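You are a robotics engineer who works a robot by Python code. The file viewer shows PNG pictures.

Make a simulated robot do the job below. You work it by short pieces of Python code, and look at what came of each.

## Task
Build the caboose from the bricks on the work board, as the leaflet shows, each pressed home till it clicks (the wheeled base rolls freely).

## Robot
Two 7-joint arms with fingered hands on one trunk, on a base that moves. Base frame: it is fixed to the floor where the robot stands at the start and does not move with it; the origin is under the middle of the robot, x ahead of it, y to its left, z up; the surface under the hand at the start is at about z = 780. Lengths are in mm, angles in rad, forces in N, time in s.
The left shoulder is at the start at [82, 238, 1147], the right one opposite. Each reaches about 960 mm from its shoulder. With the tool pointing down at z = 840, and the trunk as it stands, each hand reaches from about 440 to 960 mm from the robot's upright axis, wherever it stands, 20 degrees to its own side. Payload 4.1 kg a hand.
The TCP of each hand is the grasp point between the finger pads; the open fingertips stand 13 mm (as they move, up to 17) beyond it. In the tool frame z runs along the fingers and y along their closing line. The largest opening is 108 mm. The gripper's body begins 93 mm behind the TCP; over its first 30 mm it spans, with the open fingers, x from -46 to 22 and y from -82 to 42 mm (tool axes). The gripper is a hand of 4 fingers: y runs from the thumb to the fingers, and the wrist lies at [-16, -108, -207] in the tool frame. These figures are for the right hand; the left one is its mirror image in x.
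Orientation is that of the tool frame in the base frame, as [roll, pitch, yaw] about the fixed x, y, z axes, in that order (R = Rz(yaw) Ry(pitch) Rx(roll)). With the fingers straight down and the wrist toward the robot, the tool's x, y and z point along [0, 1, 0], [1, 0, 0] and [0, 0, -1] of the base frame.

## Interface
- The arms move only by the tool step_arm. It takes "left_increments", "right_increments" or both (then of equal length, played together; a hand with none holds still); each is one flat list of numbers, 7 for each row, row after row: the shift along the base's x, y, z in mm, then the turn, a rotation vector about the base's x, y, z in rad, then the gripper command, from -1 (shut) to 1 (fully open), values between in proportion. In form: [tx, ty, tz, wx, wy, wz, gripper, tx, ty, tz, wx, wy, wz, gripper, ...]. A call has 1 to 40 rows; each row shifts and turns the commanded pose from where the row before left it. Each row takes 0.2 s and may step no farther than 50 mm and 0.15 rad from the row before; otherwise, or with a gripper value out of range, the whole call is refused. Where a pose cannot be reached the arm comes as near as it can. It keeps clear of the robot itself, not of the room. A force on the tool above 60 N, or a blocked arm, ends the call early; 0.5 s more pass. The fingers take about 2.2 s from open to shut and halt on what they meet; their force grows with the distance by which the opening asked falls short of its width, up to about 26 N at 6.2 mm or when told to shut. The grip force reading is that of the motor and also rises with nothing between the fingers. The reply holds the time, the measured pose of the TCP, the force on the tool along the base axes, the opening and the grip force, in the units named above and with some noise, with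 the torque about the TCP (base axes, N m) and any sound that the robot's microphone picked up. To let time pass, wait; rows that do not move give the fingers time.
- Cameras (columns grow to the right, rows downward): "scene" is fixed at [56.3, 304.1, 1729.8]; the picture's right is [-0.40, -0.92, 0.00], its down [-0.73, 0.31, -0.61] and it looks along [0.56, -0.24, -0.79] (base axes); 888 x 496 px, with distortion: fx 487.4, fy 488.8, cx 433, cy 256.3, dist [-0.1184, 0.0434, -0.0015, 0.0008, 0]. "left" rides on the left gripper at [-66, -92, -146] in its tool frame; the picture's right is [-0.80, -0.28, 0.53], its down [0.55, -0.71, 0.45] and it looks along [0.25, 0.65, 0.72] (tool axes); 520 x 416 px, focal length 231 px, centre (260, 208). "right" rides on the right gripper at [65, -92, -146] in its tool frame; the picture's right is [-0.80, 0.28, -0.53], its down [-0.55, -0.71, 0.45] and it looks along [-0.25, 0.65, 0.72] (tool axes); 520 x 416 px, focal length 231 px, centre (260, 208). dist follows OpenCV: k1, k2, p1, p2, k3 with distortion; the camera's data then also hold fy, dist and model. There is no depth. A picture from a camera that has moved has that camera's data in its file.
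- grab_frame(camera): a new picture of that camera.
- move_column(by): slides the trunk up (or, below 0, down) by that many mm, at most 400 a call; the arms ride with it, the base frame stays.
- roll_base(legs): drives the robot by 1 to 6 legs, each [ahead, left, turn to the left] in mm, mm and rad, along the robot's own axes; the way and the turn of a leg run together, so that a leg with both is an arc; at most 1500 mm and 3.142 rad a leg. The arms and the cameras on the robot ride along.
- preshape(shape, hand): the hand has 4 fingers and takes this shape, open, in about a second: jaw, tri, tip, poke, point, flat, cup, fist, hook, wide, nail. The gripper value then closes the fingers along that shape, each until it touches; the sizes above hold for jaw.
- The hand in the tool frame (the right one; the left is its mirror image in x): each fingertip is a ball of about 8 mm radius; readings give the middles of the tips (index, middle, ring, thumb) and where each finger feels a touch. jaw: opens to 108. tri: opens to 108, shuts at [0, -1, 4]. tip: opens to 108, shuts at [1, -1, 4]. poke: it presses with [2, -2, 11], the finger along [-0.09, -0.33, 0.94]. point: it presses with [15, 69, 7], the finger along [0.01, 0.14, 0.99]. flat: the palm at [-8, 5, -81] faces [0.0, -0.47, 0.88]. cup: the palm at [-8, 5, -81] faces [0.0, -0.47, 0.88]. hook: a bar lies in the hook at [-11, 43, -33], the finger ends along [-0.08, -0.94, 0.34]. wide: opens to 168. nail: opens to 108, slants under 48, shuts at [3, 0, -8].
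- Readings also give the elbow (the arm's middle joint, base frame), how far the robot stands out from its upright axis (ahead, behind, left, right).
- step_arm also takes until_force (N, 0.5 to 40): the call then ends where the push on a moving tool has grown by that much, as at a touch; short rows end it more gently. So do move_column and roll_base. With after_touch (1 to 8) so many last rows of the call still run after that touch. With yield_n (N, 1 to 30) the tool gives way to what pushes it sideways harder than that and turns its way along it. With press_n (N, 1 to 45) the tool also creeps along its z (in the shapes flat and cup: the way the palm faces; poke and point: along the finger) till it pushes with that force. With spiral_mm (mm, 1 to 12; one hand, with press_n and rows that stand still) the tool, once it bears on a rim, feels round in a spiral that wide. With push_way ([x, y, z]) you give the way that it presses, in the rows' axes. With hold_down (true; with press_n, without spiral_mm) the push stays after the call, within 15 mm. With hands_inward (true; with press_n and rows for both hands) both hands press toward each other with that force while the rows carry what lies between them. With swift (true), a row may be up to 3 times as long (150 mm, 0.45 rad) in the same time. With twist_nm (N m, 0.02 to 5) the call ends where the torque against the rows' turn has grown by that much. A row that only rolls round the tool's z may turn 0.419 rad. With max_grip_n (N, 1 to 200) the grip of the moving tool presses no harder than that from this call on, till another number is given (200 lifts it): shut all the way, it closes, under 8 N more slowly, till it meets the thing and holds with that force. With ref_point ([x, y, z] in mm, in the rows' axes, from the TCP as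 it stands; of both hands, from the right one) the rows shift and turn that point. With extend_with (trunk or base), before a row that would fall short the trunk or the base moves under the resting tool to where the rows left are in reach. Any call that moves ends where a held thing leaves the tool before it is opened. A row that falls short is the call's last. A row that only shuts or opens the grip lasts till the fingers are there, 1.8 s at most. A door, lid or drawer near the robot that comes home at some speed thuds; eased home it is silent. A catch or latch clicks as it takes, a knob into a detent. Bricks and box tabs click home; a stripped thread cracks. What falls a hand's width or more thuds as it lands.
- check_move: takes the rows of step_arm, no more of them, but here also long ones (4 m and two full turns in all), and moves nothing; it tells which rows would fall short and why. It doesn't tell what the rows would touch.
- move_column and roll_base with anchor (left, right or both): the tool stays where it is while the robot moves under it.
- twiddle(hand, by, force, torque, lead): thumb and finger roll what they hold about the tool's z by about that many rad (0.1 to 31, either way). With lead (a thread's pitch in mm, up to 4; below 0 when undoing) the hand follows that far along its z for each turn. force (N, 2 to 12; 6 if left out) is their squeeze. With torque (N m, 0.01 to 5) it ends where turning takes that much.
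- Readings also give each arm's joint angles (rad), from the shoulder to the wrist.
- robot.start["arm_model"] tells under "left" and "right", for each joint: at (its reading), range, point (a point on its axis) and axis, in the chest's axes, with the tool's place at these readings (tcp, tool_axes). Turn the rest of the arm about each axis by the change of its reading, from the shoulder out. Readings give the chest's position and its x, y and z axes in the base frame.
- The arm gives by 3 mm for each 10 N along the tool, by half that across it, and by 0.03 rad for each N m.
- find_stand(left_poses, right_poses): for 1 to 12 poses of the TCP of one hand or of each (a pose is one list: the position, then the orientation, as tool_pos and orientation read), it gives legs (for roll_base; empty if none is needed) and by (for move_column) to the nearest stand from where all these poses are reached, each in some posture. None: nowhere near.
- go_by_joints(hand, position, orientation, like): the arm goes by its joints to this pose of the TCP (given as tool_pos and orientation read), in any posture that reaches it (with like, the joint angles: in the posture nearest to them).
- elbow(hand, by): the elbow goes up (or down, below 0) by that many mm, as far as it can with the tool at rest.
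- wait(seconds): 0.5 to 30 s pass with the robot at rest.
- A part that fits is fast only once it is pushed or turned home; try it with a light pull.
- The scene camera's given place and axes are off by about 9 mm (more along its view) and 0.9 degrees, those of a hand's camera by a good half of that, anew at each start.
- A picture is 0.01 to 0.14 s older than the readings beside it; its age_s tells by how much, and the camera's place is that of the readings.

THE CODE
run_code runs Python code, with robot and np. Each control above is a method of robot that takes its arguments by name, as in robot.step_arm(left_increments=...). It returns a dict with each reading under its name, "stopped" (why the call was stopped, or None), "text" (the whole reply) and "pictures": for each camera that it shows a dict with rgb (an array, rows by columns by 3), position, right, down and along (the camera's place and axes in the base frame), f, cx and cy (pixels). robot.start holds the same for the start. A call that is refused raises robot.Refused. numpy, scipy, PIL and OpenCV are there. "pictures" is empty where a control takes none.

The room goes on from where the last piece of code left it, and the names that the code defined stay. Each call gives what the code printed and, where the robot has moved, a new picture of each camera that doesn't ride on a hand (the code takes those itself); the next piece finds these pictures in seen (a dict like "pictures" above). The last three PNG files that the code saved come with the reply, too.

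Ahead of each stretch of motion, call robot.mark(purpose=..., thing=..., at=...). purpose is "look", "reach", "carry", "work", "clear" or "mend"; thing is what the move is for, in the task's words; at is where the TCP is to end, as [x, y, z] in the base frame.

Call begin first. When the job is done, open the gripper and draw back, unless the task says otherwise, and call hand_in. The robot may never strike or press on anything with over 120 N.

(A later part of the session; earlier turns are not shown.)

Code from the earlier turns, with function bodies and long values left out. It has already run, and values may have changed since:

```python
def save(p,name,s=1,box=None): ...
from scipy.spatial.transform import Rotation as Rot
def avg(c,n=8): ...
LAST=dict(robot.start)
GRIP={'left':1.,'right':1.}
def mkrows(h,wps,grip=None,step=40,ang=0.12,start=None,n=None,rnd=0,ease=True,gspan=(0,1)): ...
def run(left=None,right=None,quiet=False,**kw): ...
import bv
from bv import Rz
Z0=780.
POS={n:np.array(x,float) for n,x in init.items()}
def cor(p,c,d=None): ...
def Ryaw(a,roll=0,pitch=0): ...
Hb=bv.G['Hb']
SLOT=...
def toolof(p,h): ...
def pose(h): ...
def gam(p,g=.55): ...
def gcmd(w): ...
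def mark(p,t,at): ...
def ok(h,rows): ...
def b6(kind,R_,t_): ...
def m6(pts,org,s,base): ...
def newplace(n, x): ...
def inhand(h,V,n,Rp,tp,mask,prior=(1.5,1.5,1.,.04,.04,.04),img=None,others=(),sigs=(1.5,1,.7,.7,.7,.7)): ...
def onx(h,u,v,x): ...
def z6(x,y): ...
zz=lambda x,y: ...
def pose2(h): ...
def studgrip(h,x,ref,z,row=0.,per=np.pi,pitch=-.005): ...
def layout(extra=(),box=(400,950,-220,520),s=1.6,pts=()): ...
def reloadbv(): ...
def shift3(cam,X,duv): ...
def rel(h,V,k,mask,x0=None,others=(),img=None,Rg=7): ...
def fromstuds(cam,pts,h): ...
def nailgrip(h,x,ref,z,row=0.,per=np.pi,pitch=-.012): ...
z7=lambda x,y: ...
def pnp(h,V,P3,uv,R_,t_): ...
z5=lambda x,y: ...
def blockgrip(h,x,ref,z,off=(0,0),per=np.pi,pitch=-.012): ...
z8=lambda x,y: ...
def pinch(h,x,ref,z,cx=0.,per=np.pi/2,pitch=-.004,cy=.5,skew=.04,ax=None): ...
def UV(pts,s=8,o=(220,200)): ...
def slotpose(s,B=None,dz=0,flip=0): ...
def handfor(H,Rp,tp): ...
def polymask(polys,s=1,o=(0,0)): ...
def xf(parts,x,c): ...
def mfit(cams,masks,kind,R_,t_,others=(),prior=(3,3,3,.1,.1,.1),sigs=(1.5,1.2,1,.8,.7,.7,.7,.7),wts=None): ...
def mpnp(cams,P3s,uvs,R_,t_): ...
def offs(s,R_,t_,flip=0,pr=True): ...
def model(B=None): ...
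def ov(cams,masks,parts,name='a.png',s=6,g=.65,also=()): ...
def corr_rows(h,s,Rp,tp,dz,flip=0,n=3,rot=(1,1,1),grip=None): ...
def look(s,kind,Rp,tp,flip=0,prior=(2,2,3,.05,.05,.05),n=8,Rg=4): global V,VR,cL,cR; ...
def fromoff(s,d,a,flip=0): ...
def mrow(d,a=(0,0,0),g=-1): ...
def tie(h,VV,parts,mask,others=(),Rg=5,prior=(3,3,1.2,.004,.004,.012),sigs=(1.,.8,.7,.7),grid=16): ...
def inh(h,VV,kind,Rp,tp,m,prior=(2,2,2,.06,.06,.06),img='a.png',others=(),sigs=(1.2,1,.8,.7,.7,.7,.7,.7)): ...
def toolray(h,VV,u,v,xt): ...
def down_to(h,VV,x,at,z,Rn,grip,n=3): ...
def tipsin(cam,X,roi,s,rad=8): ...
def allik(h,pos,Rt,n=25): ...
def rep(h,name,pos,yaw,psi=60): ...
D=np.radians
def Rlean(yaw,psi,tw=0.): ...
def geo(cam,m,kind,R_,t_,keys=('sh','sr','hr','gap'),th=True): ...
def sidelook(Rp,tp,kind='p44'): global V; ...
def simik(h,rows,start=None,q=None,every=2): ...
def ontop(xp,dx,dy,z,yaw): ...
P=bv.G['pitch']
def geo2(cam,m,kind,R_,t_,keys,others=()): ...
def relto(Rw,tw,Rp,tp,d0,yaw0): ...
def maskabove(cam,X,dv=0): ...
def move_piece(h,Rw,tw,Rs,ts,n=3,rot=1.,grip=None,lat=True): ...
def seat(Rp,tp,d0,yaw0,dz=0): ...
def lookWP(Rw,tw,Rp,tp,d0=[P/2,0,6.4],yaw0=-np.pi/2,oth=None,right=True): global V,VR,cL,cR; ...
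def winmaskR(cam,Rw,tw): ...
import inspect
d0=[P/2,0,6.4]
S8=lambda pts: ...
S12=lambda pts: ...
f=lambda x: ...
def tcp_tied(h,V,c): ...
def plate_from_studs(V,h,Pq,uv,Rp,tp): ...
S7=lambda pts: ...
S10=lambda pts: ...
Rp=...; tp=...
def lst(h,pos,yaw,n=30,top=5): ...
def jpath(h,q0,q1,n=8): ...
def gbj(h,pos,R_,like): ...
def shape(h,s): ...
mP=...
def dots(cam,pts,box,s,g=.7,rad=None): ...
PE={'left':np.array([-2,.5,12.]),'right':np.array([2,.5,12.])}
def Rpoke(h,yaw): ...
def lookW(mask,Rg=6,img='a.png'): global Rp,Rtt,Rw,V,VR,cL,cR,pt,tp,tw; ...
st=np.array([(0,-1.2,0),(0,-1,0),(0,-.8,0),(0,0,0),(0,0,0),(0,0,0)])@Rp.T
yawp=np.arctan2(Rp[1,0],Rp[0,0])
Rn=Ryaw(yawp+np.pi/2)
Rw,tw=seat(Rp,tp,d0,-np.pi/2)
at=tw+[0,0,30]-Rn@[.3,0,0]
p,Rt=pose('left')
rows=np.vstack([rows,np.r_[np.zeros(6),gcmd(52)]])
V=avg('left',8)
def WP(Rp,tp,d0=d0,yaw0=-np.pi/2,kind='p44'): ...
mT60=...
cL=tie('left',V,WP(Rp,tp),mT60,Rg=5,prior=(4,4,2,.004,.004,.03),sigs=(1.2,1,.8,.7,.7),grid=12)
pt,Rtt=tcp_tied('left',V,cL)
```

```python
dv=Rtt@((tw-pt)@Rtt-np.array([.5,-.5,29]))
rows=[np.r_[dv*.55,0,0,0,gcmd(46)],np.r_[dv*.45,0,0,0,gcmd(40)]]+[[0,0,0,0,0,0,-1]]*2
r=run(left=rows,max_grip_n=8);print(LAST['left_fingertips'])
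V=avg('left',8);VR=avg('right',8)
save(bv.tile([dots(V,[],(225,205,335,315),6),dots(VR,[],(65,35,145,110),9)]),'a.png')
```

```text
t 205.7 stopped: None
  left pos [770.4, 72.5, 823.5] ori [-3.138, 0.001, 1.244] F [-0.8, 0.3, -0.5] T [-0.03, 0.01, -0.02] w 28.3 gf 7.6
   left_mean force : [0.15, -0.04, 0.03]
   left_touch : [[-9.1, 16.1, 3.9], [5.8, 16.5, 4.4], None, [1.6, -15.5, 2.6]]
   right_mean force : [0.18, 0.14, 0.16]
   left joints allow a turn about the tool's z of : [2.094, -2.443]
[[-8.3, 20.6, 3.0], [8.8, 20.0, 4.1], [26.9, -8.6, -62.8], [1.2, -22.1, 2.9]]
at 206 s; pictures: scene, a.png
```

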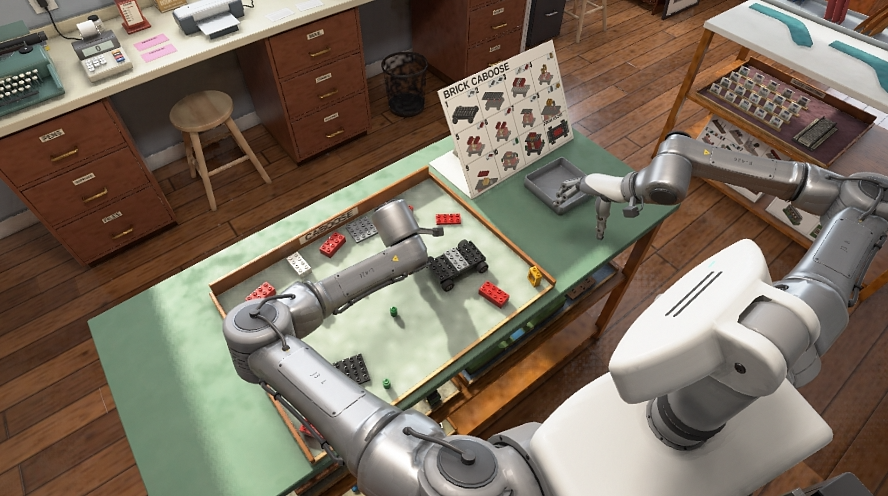

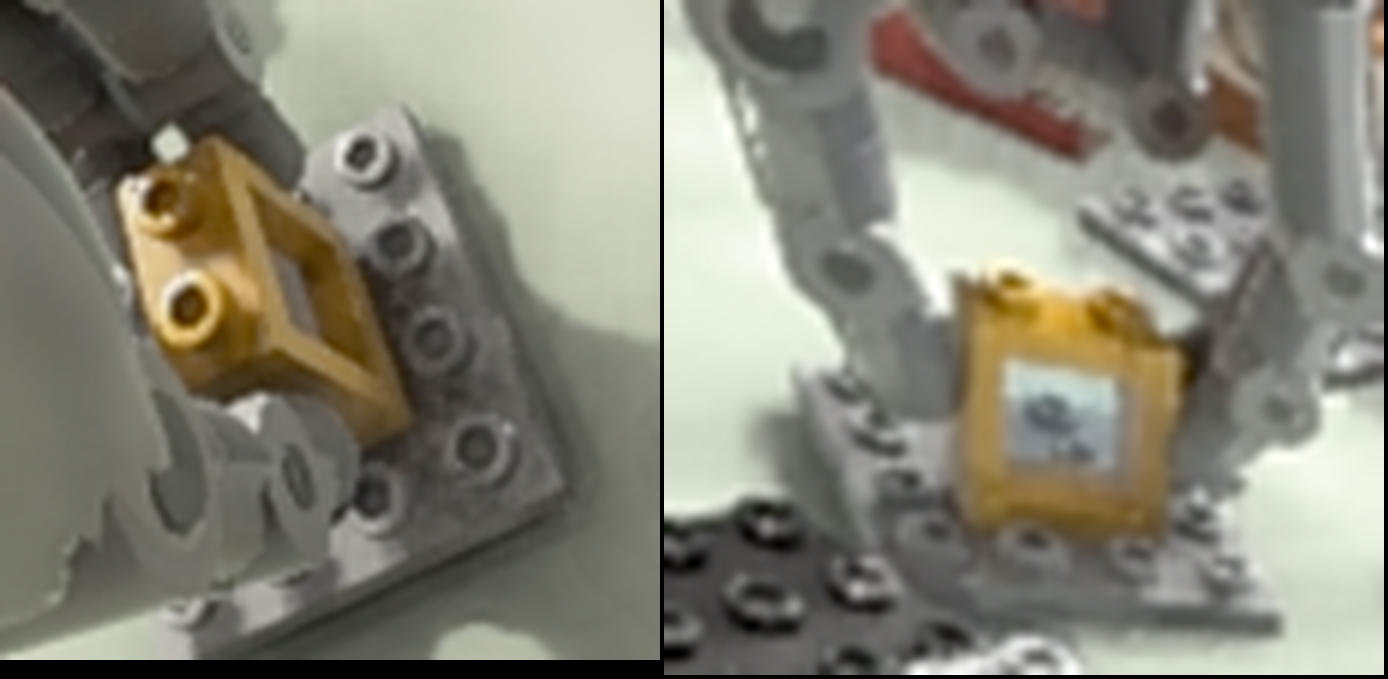

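```python
mT32=polymask([[(0,0),(250,0),(305,170),(290,190),(215,130),(115,180),(135,320),(195,395),(300,390),(362,440),(360,500),(320,580),(150,640),(0,680)]],6,(225,205));mT32[:, :227]=1;mT32[:207,:268]=1
def mfitN(cams,masks,partsf,R_,t_,others=(),prior=(3,3,3,.1,.1,.1),sigs=(1.5,1.2,1,.8,.7,.7,.7,.7),wts=None):
    b=lambda x:partsf(Rot.from_rotvec(x[3:]).as_matrix()@R_,t_+x[:3]);x=np.zeros(6);pw=1/np.array(prior,float)**2
    for sig in sigs:
        Hs=np.diag(pw);g=-pw*x;scs=[]
        for i,(cam,m) in enumerate(zip(cams,masks)):
            mm=np.linalg.norm(cam['position']-t_)/cam['f']*.35
            f=bv.fit(cam,b,x,[mm]*3+[mm/25]*3,others=others,mask=m,sigs=(sig,))
            if f is None: continue
            w=1 if wts is None else wts[i];Hs=Hs+w*f['H'];g=g+w*f['g'];scs.append(round(f['sc']))
        dx=np.linalg.solve(Hs,g)*1.2;dx/=max(1,np.abs(dx/[1.5,1.5,1.5,.05,.05,.05]).max());x=x+dx
    print('  mfit d',x*[1,1,1,57.3,57.3,57.3],'sd',np.sqrt(np.diag(np.linalg.inv(Hs)))*[1,1,1,57.3,57.3,57.3],'sc',scs,'last',np.abs(dx*[1,1,1,57,57,57]).max().round(2))
    return Rot.from_rotvec(x[3:]).as_matrix()@R_,t_+x[:3]
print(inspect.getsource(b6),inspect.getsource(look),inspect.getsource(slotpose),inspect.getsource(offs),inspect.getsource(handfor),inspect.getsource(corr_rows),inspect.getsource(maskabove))
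c=cor(V,'left');R1,t1=mfitN([c],[mT32],WP,Rp,tp,prior=(3,3,1,.03,.03,.05))
p,Rt=toolof(V,'left');H=(Rt.T@R1,(t1-p)@Rt);print(H[1],Rot.from_matrix(R1).as_euler('xyz',degrees=True))
ov([c],[mT32],WP(R1,t1),s=7);print(SLOT)
```

```text
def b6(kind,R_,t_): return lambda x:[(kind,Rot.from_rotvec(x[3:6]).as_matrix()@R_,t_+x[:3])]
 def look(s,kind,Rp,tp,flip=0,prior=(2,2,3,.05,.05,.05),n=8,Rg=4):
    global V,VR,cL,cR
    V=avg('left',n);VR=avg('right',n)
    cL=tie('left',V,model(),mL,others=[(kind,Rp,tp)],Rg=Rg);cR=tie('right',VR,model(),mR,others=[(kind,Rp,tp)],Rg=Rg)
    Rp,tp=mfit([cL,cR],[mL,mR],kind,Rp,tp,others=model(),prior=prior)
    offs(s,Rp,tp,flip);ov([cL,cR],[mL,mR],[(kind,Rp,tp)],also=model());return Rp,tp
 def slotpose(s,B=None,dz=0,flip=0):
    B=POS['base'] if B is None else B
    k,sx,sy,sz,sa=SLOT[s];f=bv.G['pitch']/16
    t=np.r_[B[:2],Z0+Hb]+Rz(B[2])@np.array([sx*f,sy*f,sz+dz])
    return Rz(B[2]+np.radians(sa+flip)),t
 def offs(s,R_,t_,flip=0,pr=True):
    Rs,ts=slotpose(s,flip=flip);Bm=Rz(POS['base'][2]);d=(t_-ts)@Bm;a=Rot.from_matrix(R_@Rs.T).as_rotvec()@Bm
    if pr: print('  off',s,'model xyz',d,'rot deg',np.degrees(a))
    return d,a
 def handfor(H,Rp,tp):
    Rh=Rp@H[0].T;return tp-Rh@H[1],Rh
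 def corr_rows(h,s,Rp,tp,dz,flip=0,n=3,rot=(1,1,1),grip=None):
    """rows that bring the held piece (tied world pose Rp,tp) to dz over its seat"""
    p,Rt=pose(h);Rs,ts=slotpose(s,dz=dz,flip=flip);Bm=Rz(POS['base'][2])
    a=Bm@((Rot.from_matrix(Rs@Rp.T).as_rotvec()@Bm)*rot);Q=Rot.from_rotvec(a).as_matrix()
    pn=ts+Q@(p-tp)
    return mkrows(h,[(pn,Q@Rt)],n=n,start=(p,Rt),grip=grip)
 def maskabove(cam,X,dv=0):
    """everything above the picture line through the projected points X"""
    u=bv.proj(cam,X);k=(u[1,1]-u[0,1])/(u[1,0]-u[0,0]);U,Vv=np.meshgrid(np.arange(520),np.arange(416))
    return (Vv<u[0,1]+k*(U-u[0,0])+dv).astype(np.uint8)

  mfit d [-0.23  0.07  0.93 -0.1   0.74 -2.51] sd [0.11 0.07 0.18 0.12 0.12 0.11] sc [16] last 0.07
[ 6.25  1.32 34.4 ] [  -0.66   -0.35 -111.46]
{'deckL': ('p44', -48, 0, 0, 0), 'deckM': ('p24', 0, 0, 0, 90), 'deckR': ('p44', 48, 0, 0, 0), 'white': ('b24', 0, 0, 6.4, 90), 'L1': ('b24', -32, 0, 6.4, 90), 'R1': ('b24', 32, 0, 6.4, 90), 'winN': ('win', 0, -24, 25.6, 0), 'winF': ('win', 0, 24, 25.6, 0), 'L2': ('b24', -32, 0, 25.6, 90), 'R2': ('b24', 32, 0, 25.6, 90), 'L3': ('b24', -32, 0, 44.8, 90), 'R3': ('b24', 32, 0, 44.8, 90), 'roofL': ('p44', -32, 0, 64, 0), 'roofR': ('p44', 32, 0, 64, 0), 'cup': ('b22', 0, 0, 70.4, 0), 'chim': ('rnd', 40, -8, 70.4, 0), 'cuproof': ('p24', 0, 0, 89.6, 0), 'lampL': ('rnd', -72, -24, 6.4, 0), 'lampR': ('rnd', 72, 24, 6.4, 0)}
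at 206 s; pictures: a.png
```

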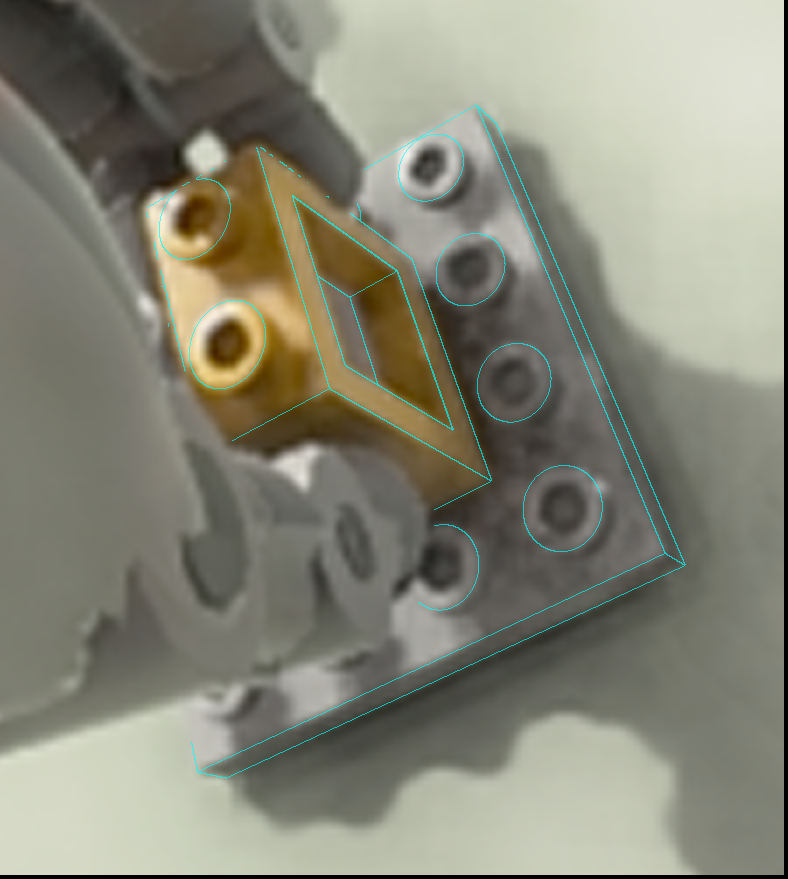

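```python
Rs,ts=slotpose('deckL',dz=14);ts=ts+Rz(POS['base'][2])@[-1,0,0]
a,Ra=handfor(H,Rs,ts);p,Rt=pose('left')
mid=Rot.from_matrix([Rt,Ra]).mean().as_matrix()
rows=mkrows('left',[(p+[0,0,45],Rt),(np.r_[(p[:2]+a[:2])/2,a[2]+10],mid),(a,Ra)],step=22,ang=.1,rnd=1);rows=np.vstack([rows,[0,0,0,0,0,0,-1]])
print(a,rows[:,:3].round(0).tolist(),ok('left',rows));simik('left',rows,every=0)
mark('carry','grey 4x4 plate to the left end of the base',a)
r=run(left=rows)
V=avg('left',8);VR=avg('right',8)
save(gam(V,.7),'a.png',2);save(gam(VR,.7),'b.png',6,(0,30,200,190))
```

```text
[676.83  23.81 869.84] [[0.0, 0.0, 13.0], [-1.0, -1.0, 17.0], [-7.0, -3.0, 14.0], [-13.0, -7.0, 7.0], [-16.0, -9.0, 3.0], [-16.0, -9.0, 0.0], [-16.0, -9.0, -2.0], [-14.0, -7.0, -3.0], [-10.0, -5.0, -2.0], [0.0, 0.0, 0.0]] True
  end q [ 1.25  0.63 -1.37  2.05  0.68 -1.68  1.85] margin 0.33 max step 0.13
t 208.2 stopped: None
  left pos [679.1, 23.6, 870.1] ori [3.139, -0.011, 1.758] F [-0.1, -0.4, 0.3] T [-0.01, 0.04, 0.02] w 22.0 gf 7.7
   left_touch : [[-8.7, 17.3, 4.6], None, None, [0.2, -13.9, 3.6]]
   left joints allow a turn about the tool's z of : [4.538, -1.222]
at 208 s; pictures: scene, a.png, b.png
```

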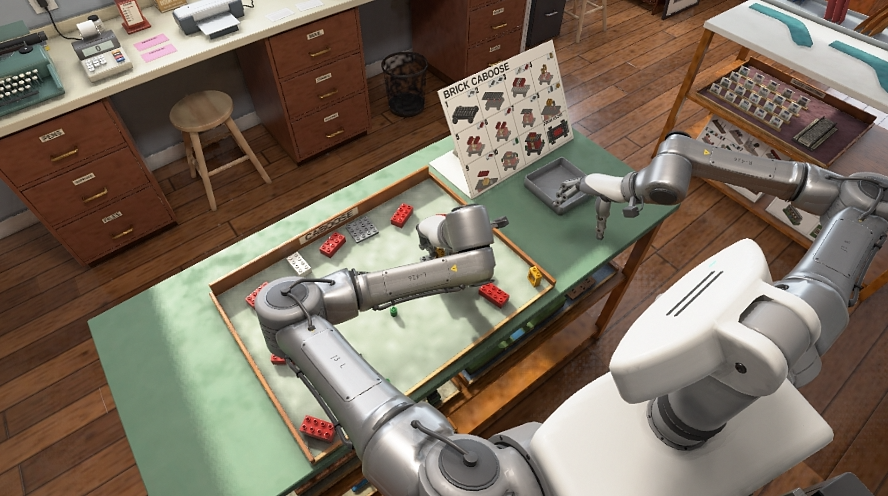

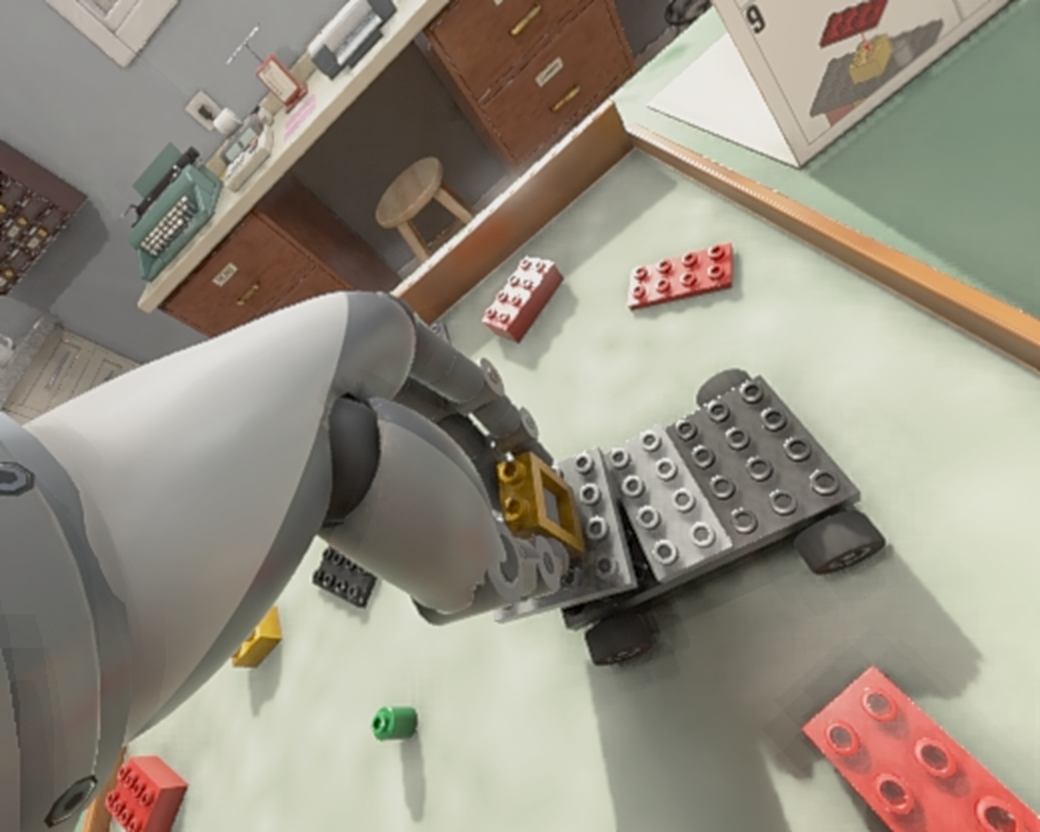

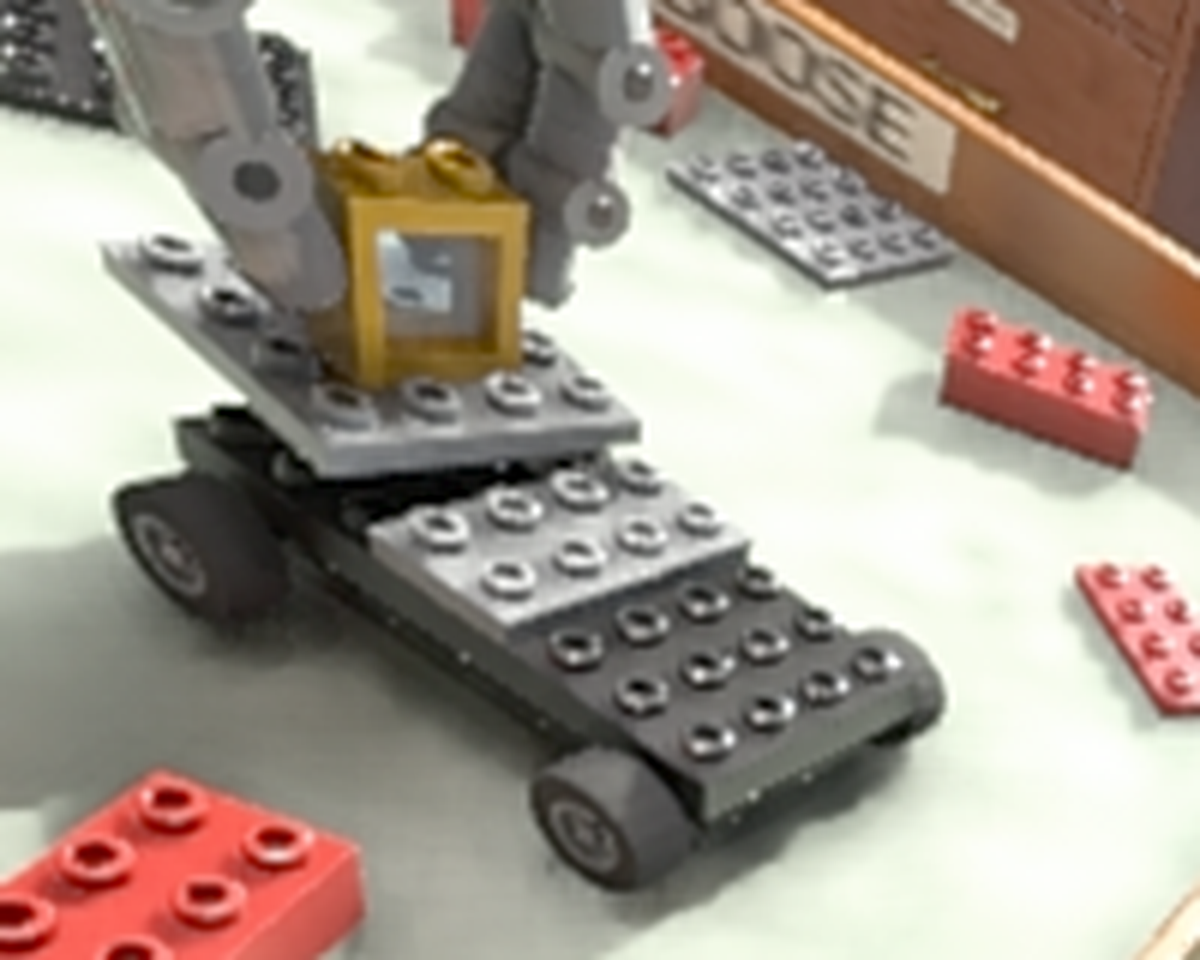

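```python
print(LAST['left_fingertips'])
mL=polymask([[(0,420),(330,290),(420,300),(500,370),(555,450),(530,452),(497,460),(500,510),(520,540),(560,535),(572,570),(545,598),(480,612),(420,630),(320,560),(130,740),(90,832),(0,832)]],2)
mR=polymask([[(80,0),(270,0),(350,300),(290,320),(215,260),(90,90)],[(420,0),(680,0),(640,240),(580,310),(530,300),(530,190),(420,140)]],6,(0,30));mR[:31,:130]=1
p,Rt=toolof(V,'left');R1,t1=Rt@H[0],p+Rt@H[1]
cL=tie('left',V,model(),mL,others=WP(R1,t1),Rg=5);cR=tie('right',VR,model(),mR,others=WP(R1,t1),Rg=6)
h=P*2-.1
R1,t1=mpnp([cL,cR],[[(h,h,6.4),(h,-h,6.4),(-h,-h,6.4)],[(h,h,6.4),(h,-h,6.4),(-h,-h,6.4),(h,-h,0)]],[UV([(600,447),(637,585),(497,613)],2,(0,0)),UV([(640,418),(322,448),(100,245),(322,478)],6,(0,30))],R1,t1)
R1,t1=mfitN([cL,cR],[mL,mR],WP,R1,t1,others=model());offs('deckL',R1,t1)
ov([cL,cR],[mL,mR],WP(R1,t1),also=model())
```

```text
[[-8.2, 22.0, 5.0], [8.3, 14.0, 2.3], [27.8, -3.8, -70.9], [0.9, -19.8, 3.1]]
  tie left [ 0.06 -1.49 -0.02 -0.53  0.05 -0.05] sc 20 coarse [ 2. -1.] 0.42/0.19
  tie right [ 0.24 -1.97  0.23  0.19  0.15 -0.13] sc 21 coarse [1. 1.] 0.42/0.17
  pnp res 3.1
  mfit d [ 0.03  1.72 -0.79  0.3   1.93  2.03] sd [0.06 0.06 0.07 0.1  0.11 0.09] sc [17, 23] last 0.01
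  off deckL model xyz [-1.59  3.45 13.34] rot deg [-2.05  1.31 -8.78]
at 208 s; pictures: a.png
```

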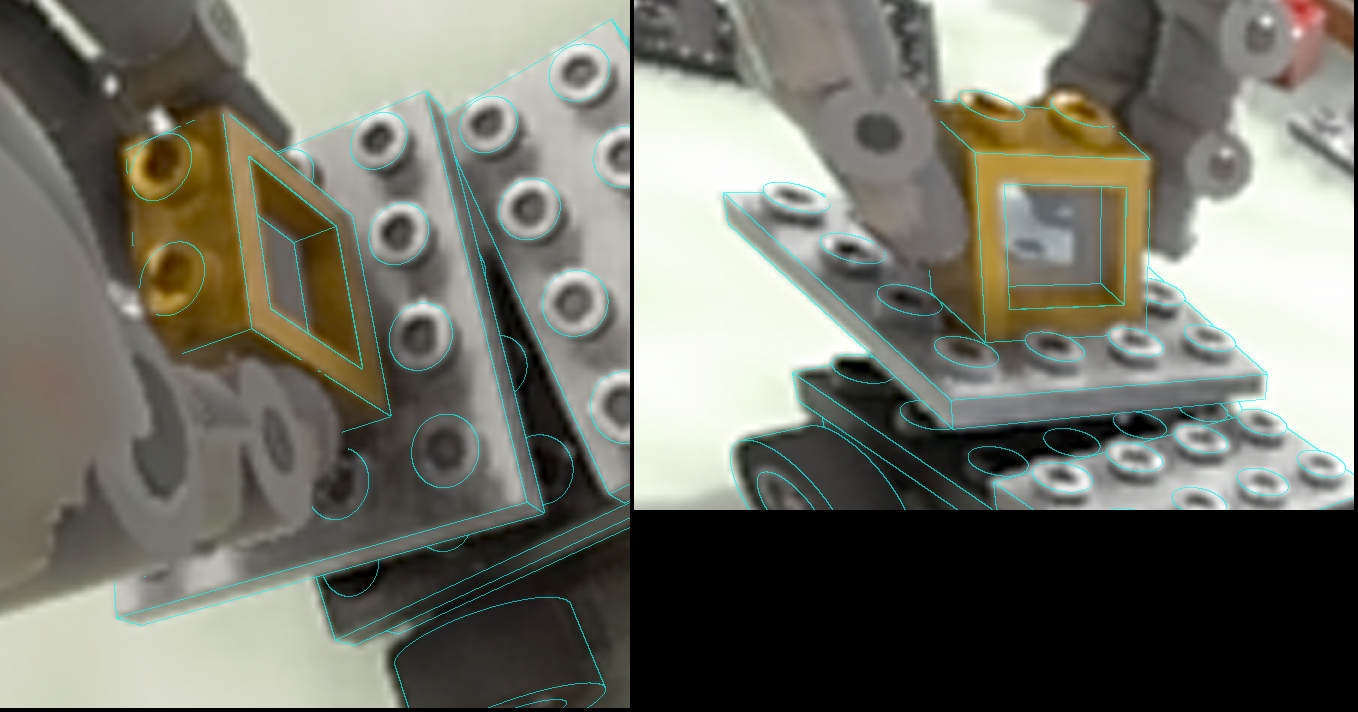

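```python
def lookN(s,pf,R1,t1,flip=0,prior=(2,2,3,.05,.05,.05),n=8,Rg=4,img='a.png',right=True,left=True,sc=5):
    global V,VR,cL,cR
    cams=[];ms=[]
    if left: V=avg('left',n);cL=tie('left',V,model(),mL,others=pf(R1,t1),Rg=Rg);cams.append(cL);ms.append(mL)
    if right: VR=avg('right',n);cR=tie('right',VR,model(),mR,others=pf(R1,t1),Rg=Rg);cams.append(cR);ms.append(mR)
    R1,t1=mfitN(cams,ms,pf,R1,t1,others=model(),prior=prior);offs(s,R1,t1,flip)
    if img: ov(cams,ms,pf(R1,t1),also=model(),s=sc,name=img)
    return R1,t1
def goto_off(h,s,R1,t1,off,n=3,flip=0,rot=1.,still=1,**kw):
    Rs,ts=slotpose(s,flip=flip);ts=ts+Rz(POS['base'][2])@np.array(off,float)
    rows=move_piece(h,R1,t1,Rs,ts,n=n,rot=rot)
    if still: rows=np.vstack([rows]+[np.r_[np.zeros(6),GRIP[h]]]*still)
    r=run(**{h:rows},**kw);return Rs,ts
Rs,ts=goto_off('left','deckL',R1,t1,[-.5,0,7],n=4)
print(LAST['left_fingertips'])
mR=np.roll(mR,5,0);mR[:6,:130]=1
R1,t1=lookN('deckL',WP,Rs,ts)
```

```text
t 209.7 stopped: None
  left pos [676.4, 22.5, 864.2] ori [3.105, 0.016, 1.915] F [0.7, -0.1, -0.7] T [0.04, 0.0, -0.03] w 22.6 gf 8.0
   left_touch : [[-7.8, 16.8, 5.3], None, None, [0.4, -14.0, 2.6]]
   left joints allow a turn about the tool's z of : [1.571, -1.047]
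[[-8.2, 22.0, 5.0], [8.3, 14.0, 2.3], [27.8, -3.8, -70.9], [0.9, -19.8, 3.1]]
  tie left [-0.98 -0.36 -0.7  -0.24  0.18  0.1 ] sc 21 coarse [1. 1.] 0.50/0.20
  tie right [ 0.23 -1.99  0.17  0.25  0.24 -0.01] sc 20 coarse [1. 1.] 0.43/0.19
  mfit d [ 0.2  -0.69 -0.08 -0.09  0.05  0.01] sd [0.05 0.05 0.07 0.1  0.1  0.07] sc [16, 24] last 0.02
  off deckL model xyz [0.21 0.1  6.92] rot deg [-0.06 -0.08  0.01]
at 210 s; pictures: scene, a.png
```

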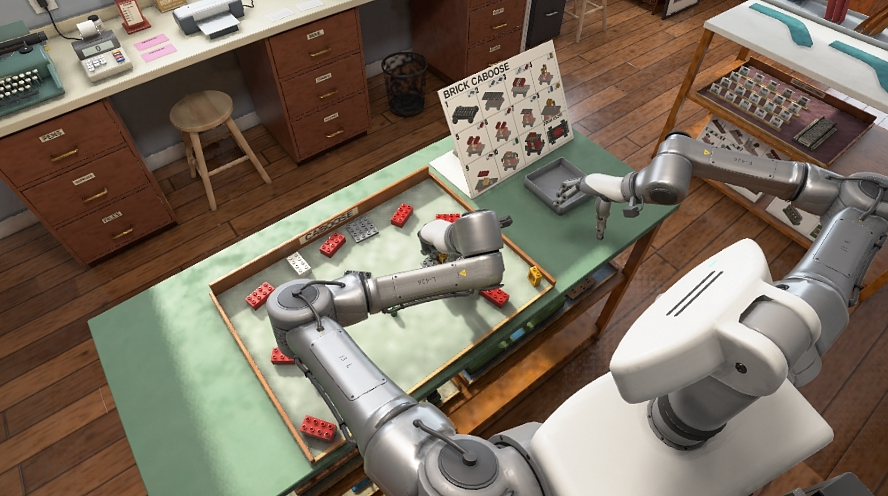

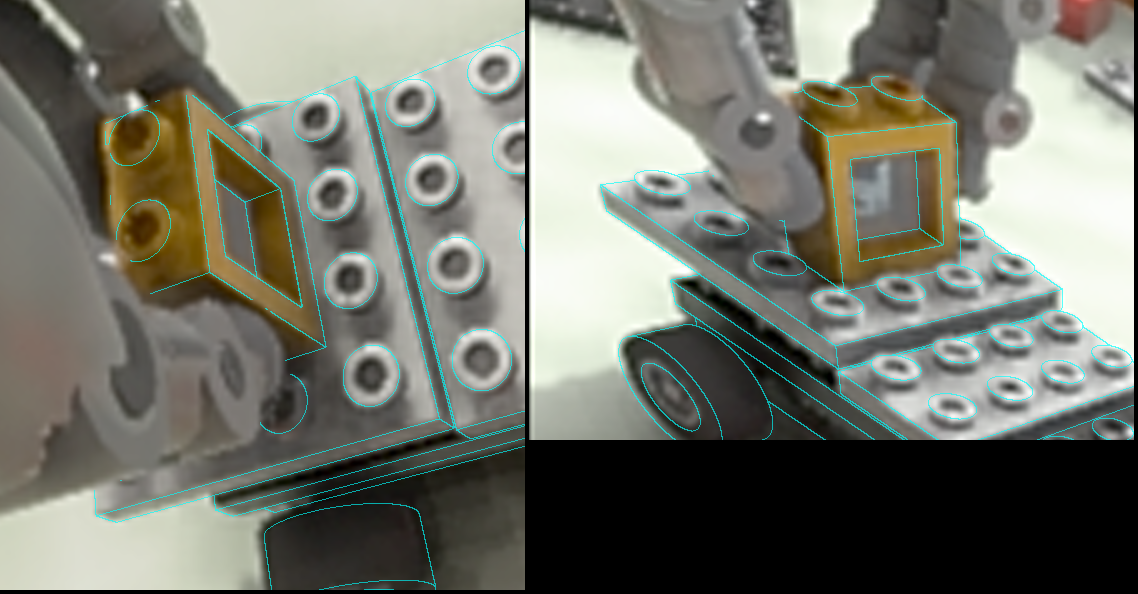

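```python
Bm=Rz(POS['base'][2])
def mrows(st,g): 
    st=np.array(st,float)@Rz(POS['base'][2]).T;return np.c_[st,np.zeros((len(st),3)),np.full(len(st),g)]
r=run(left=mrows([(-.5,-.1,-1),(0,0,-2),(0,0,-2),(0,0,-2),(0,0,-2)],-1),until_force=4)
print(LAST['left_fingertips'])
Rs,ts=slotpose('deckL',dz=2.5)
mR=np.roll(mR,4,0);mR[:6,:130]=1
R1,t1=lookN('deckL',WP,Rs,ts,sc=6)
```

```text
t 211.3 stopped: stopped in row 5 (left hand): the force on the tool changed by as much as was asked; the commanded pose now lies on the row's line, as far along as the tool got
  left pos [672.5, 23.5, 859.9] ori [3.103, 0.019, 1.913] F [1.6, 0.2, 2.7] T [0.03, -0.02, 0.05] w 20.3 gf 8.2
   left_touch : [[-10.0, 15.7, 5.3], None, None, [0.1, -14.4, 3.1]]
   left joints allow a turn about the tool's z of : [1.571, -1.047]
   stopped in row 5 (left hand) : the force on the tool changed by as much as was asked; the commanded pose now lies on the row's line, as far along as the tool got
[[-11.1, 21.0, 4.6], [8.3, 12.5, 1.9], [27.8, -3.8, -70.9], [0.9, -19.8, 3.1]]
  tie left [ 0.01 -2.29 -0.81 -0.39  0.26  0.07] sc 21 coarse [3. 0.] 0.45/0.25
  tie right [ 0.33 -1.49 -0.03  0.23  0.19 -0.01] sc 20 coarse [1. 1.] 0.44/0.19
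  mfit d [-1.34  0.01  1.3   0.02 -0.39 -1.27] sd [0.05 0.05 0.07 0.11 0.11 0.07] sc [16, 25] last 0.01
  off deckL model xyz [-0.21 -1.33  3.8 ] rot deg [ 0.39 -0.03 -1.27]
at 211 s; pictures: scene, a.png
```

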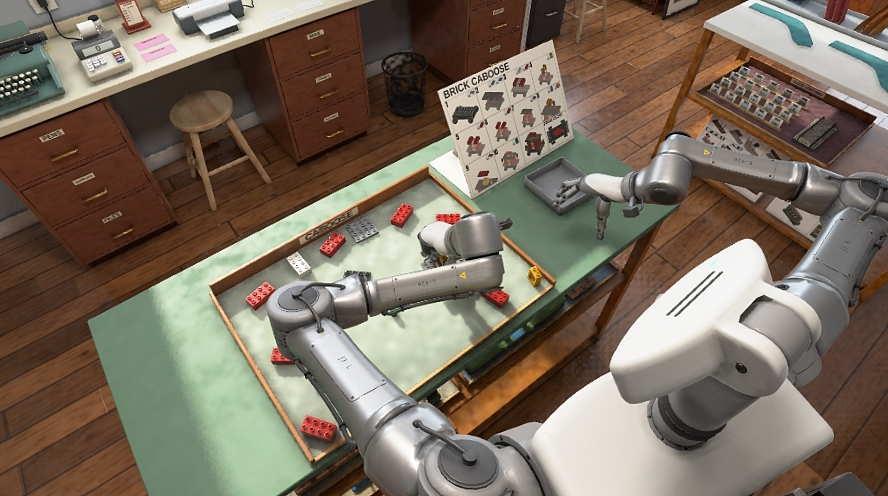

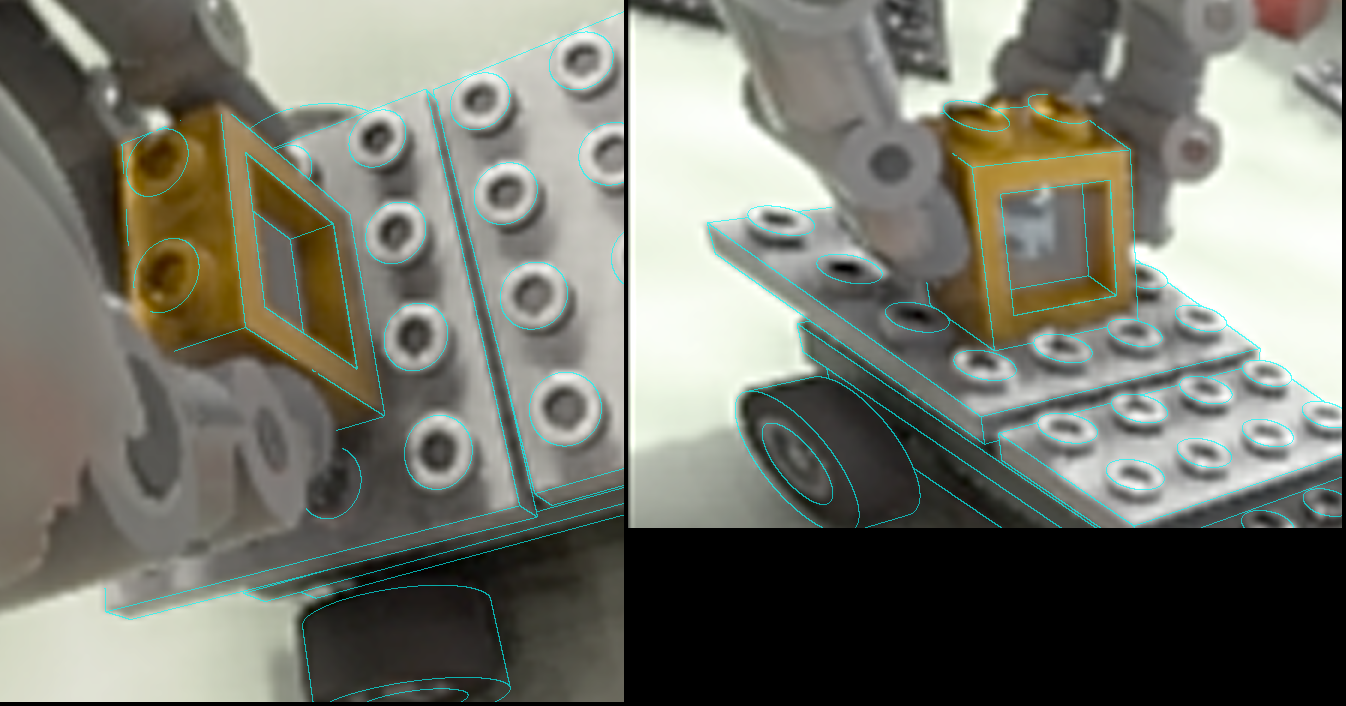

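```python
rows=mrows([(0,1.1,.5),(0,1.0,0),(0,0,0)],-1);rows[0,5]=D(.7);rows[1,5]=D(.6)
r=run(left=rows)
print(LAST['left_fingertips'])
Rs,ts=slotpose('deckL',dz=2.5)
R1,t1=lookN('deckL',WP,Rs,ts,sc=6)
```

```text
t 212.4 stopped: None
  left pos [675.9, 23.2, 860.5] ori [3.099, 0.019, 1.939] F [-0.6, 0.0, 0.4] T [-0.03, 0.03, -0.02] w 21.5 gf 3.8
   left_touch : [[-8.3, 14.1, 4.1], None, None, [-0.4, -15.3, 4.1]]
   left joints allow a turn about the tool's z of : [1.745, -1.047]
[[-9.5, 21.5, 4.7], [8.4, 14.2, 2.7], [27.1, -5.7, -67.1], [1.0, -22.4, 4.1]]
  tie left [-0.45 -2.2  -0.7  -0.37  0.11  0.51] sc 20 coarse [3. 0.] 0.45/0.19
  tie right [ 0.07 -1.93  0.34  0.32  0.23  0.43] sc 21 coarse [1. 1.] 0.43/0.19
  mfit d [ 0.28  0.31  1.05 -0.07 -1.45  0.03] sd [0.06 0.06 0.07 0.11 0.11 0.08] sc [18, 23] last 0.01
  off deckL model xyz [-0.26  0.32  3.55] rot deg [ 1.42 -0.29  0.03]
at 212 s; pictures: scene, a.png
```

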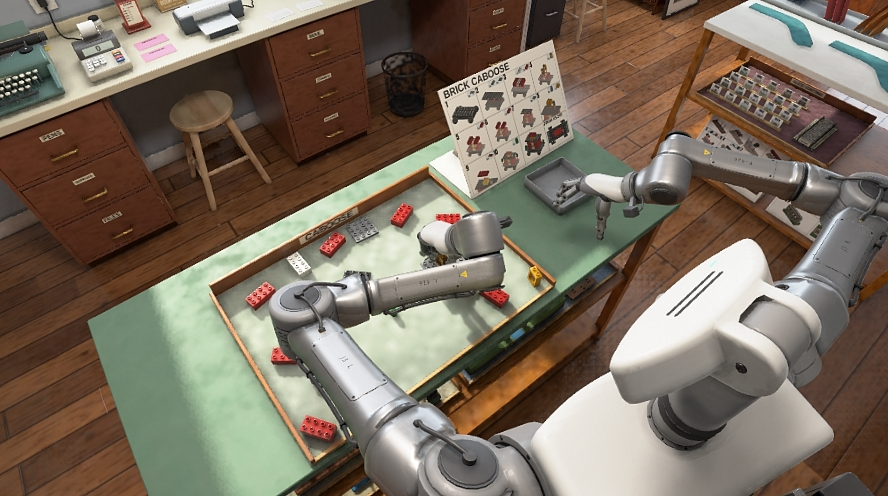

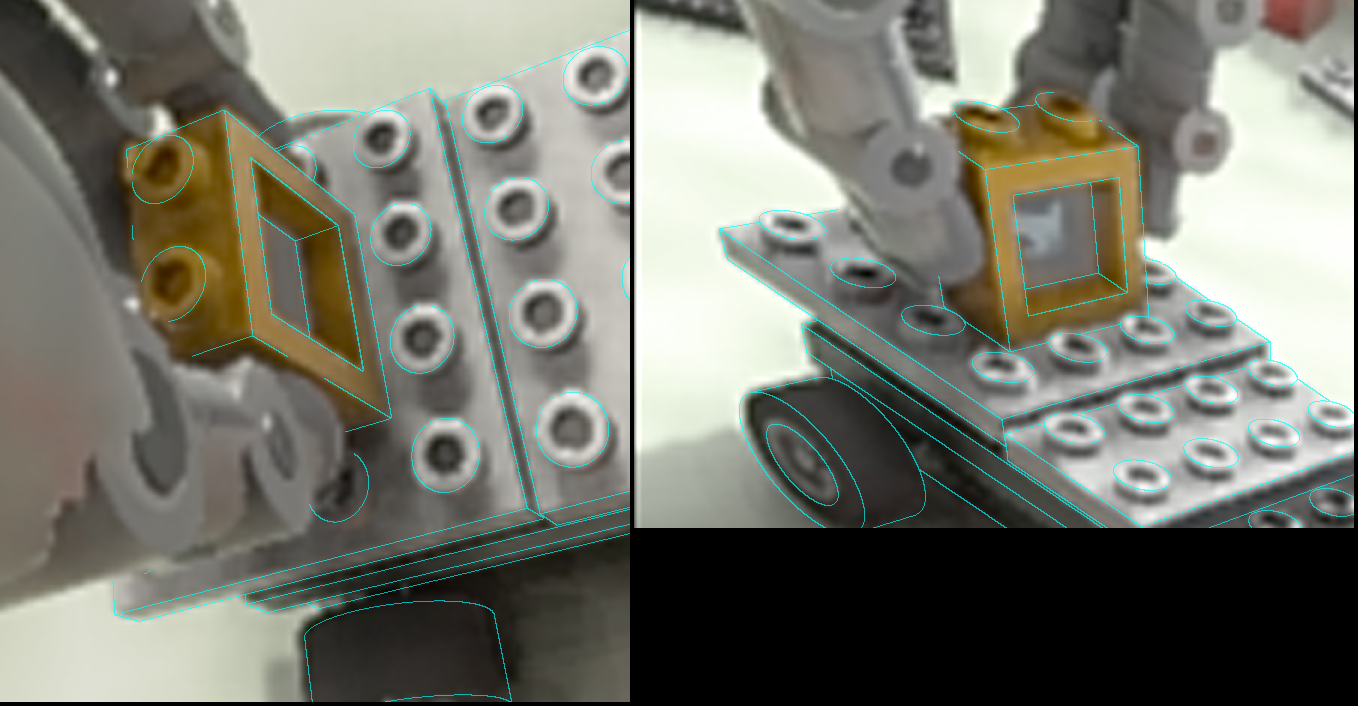

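```python
r=run(left=mrows([(0.1,0,-1.5),(0,0,-1.5),(0,0,-1.5),(0,0,-1.5)],-1),until_force=4)
print(LAST['left_fingertips'])
Rs,ts=slotpose('deckL',dz=1.5)
R1,t1=lookN('deckL',WP,Rs,ts,sc=6)
```

```text
t 213.8 stopped: stopped in row 4 (left hand): the force on the tool changed by as much as was asked; the commanded pose now lies on the row's line, as far along as the tool got
  left pos [676.0, 23.1, 859.1] ori [3.097, 0.018, 1.939] F [-1.0, 0.4, 0.8] T [-0.01, -0.01, 0.02] w 21.9 gf 8.3
   left_touch : [[-8.7, 15.9, 4.5], None, None, [-0.4, -15.1, 3.3]]
   left joints allow a turn about the tool's z of : [1.745, -1.047]
   stopped in row 4 (left hand) : the force on the tool changed by as much as was asked; the commanded pose now lies on the row's line, as far along as the tool got
[[-10.6, 20.8, 5.1], [9.0, 13.0, 1.8], [27.0, -4.8, -70.1], [0.9, -21.6, 3.4]]
  tie left [-0.87 -0.61 -1.45 -0.32  0.35  0.52] sc 21 coarse [1. 1.] 0.46/0.20
  tie right [ 1.06 -0.53 -0.4   0.19  0.32  0.2 ] sc 22 coarse [1. 0.] 0.40/0.19
  mfit d [ 0.09  0.12  1.73  0.12 -0.08 -0.02] sd [0.06 0.06 0.07 0.11 0.11 0.08] sc [17, 25] last 0.03
  off deckL model xyz [-0.11  0.11  3.23] rot deg [ 0.1   0.1  -0.02]
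at 214 s; pictures: scene, a.png
```

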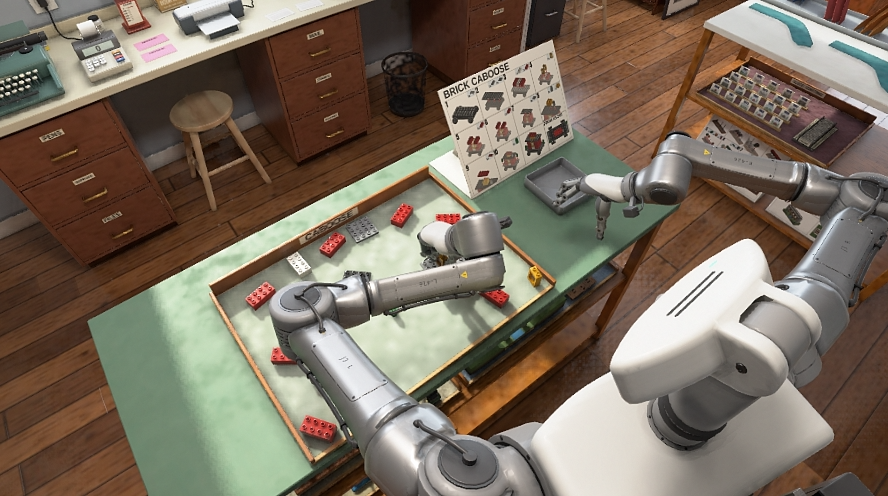

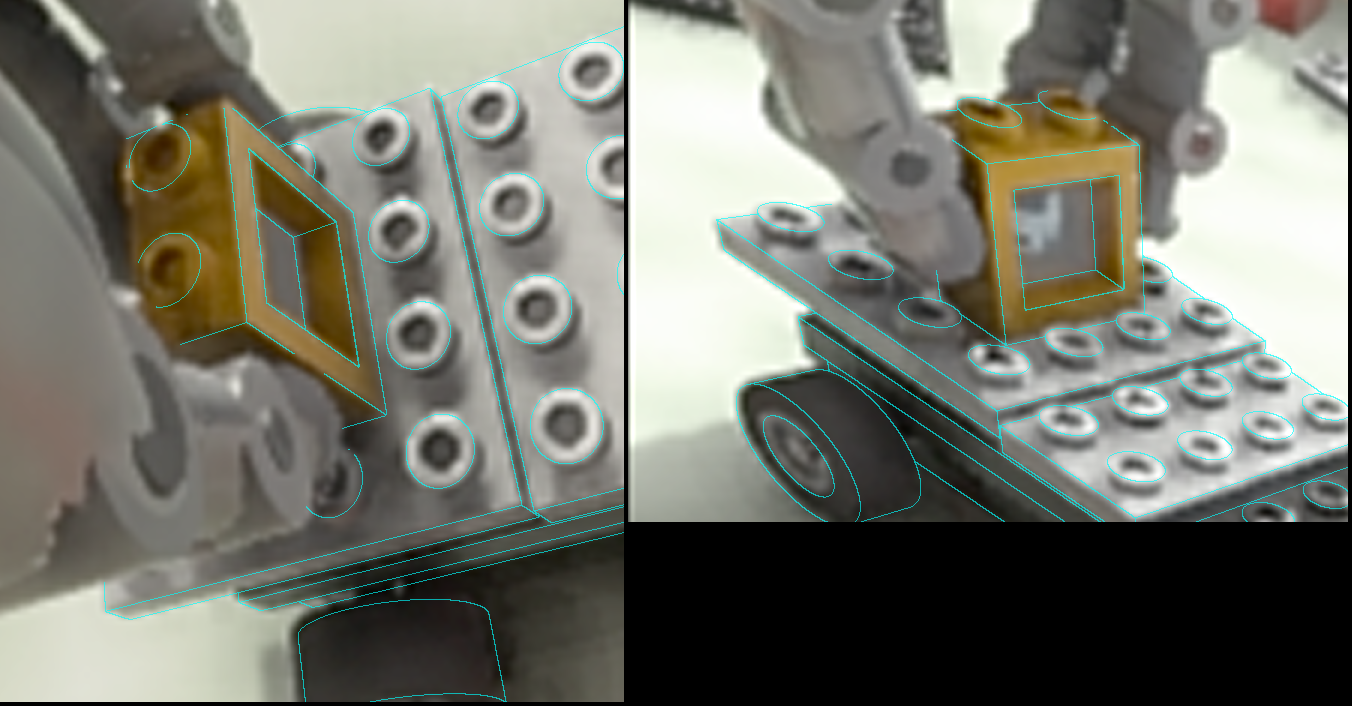

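```python
def mw(x,y,z): return np.r_[POS['base'][:2],Z0+Hb]+Rz(POS['base'][2])@np.array([x,y,z],float)
def updbase(c):
    """take the tie of a hand camera as the base's own shift"""
    x,cc=c['tie'];Q=Rot.from_rotvec([0,0,x[5]]).as_matrix();b=np.r_[POS['base'][:2],cc[2]];b=cc+x[:3]+Q@(b-cc);POS['base']=np.r_[b[:2],POS['base'][2]+x[5]];print('  base',POS['base'][:2],np.degrees(POS['base'][2]).round(1))
updbase(cL)
yb=POS['base'][2]
p,Rt=pose('left');Rn=Rpoke('left',yb+np.pi/2)
a=mw(-39,-8,3.2+49+9)-Rn@PE['left']
mark('clear','grey 4x4 plate on the base',p+[0,0,38])
r=run(left=[[0,0,0,0,0,0,gcmd(50)],[0,0,12,0,0,0,gcmd(50)],[0,0,18,0,0,0,gcmd(50)],[0,0,9,0,0,0,gcmd(50)]])
mark('reach','top of the window on the grey 4x4 plate',a)
shape('left','poke')
rows=mkrows('left',[(a,Rn)],n=4);rows=np.vstack([rows,[0,0,0,0,0,0,1]]);print(ok('left',rows))
r=run(left=rows)
mL0=mL;mL=mP
mR=polymask([[(0,0),(700,0),(700,150),(0,150)]],6,(0,30));mR[:31]=1
Rs,ts=slotpose('deckL',dz=3.2)
R1,t1=lookN('deckL',WP,Rs,ts,sc=5)
def endm(h='left'):
    pt,Rtt=tcp_tied(h,V if h=='left' else VR,cL if h=='left' else cR);e=(pt+Rtt@PE[h]-mw(0,0,0))@Rz(POS['base'][2]);print('  finger end in model',e);return e
e=endm()
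```

```text
base [683.43 -18.41] -81.0
t 216.3 stopped: None
  left pos [676.5, 23.0, 896.3] ori [3.101, 0.019, 1.939] F [-0.1, 0.2, -1.1] T [-0.01, -0.07, 0.0] w 50.3 gf 0.0
   left joints allow a turn about the tool's z of : [4.712, -1.047]
  shape poke [[-1.8, 3.0, 3.6], [9.9, -3.8, -44.9], [27.2, -8.5, -51.8], [-5.7, -2.3, -42.0]] [675.7, 22.8, 895.7]
True
t 219.1 stopped: None
  left pos [666.4, 21.3, 895.8] ori [2.806, 0.084, 1.715] F [0.5, 0.5, 0.5] T [0.02, 0.05, 0.02] w 0.1 gf 0.0
   left joints allow a turn about the tool's z of : [4.538, -0.873]
  tie left [ 0.36 -0.99 -0.73 -0.55  0.2  -0.15] sc 20 coarse [1. 0.] 0.51/0.19
  tie right [ 1.66 -0.63 -0.33  0.23  0.08 -0.21] sc 21 coarse [2. 0.] 0.45/0.20
  mfit d [ 0.11  0.22  0.29  0.41 -0.15 -0.05] sd [0.06 0.05 0.06 0.08 0.09 0.08] sc [25, 31] last 0.03
  off deckL model xyz [-0.2   0.14  3.49] rot deg [ 0.21  0.38 -0.05]
  finger end in model [-39.28  -8.37  64.02]
at 219 s; pictures: scene, a.png
```

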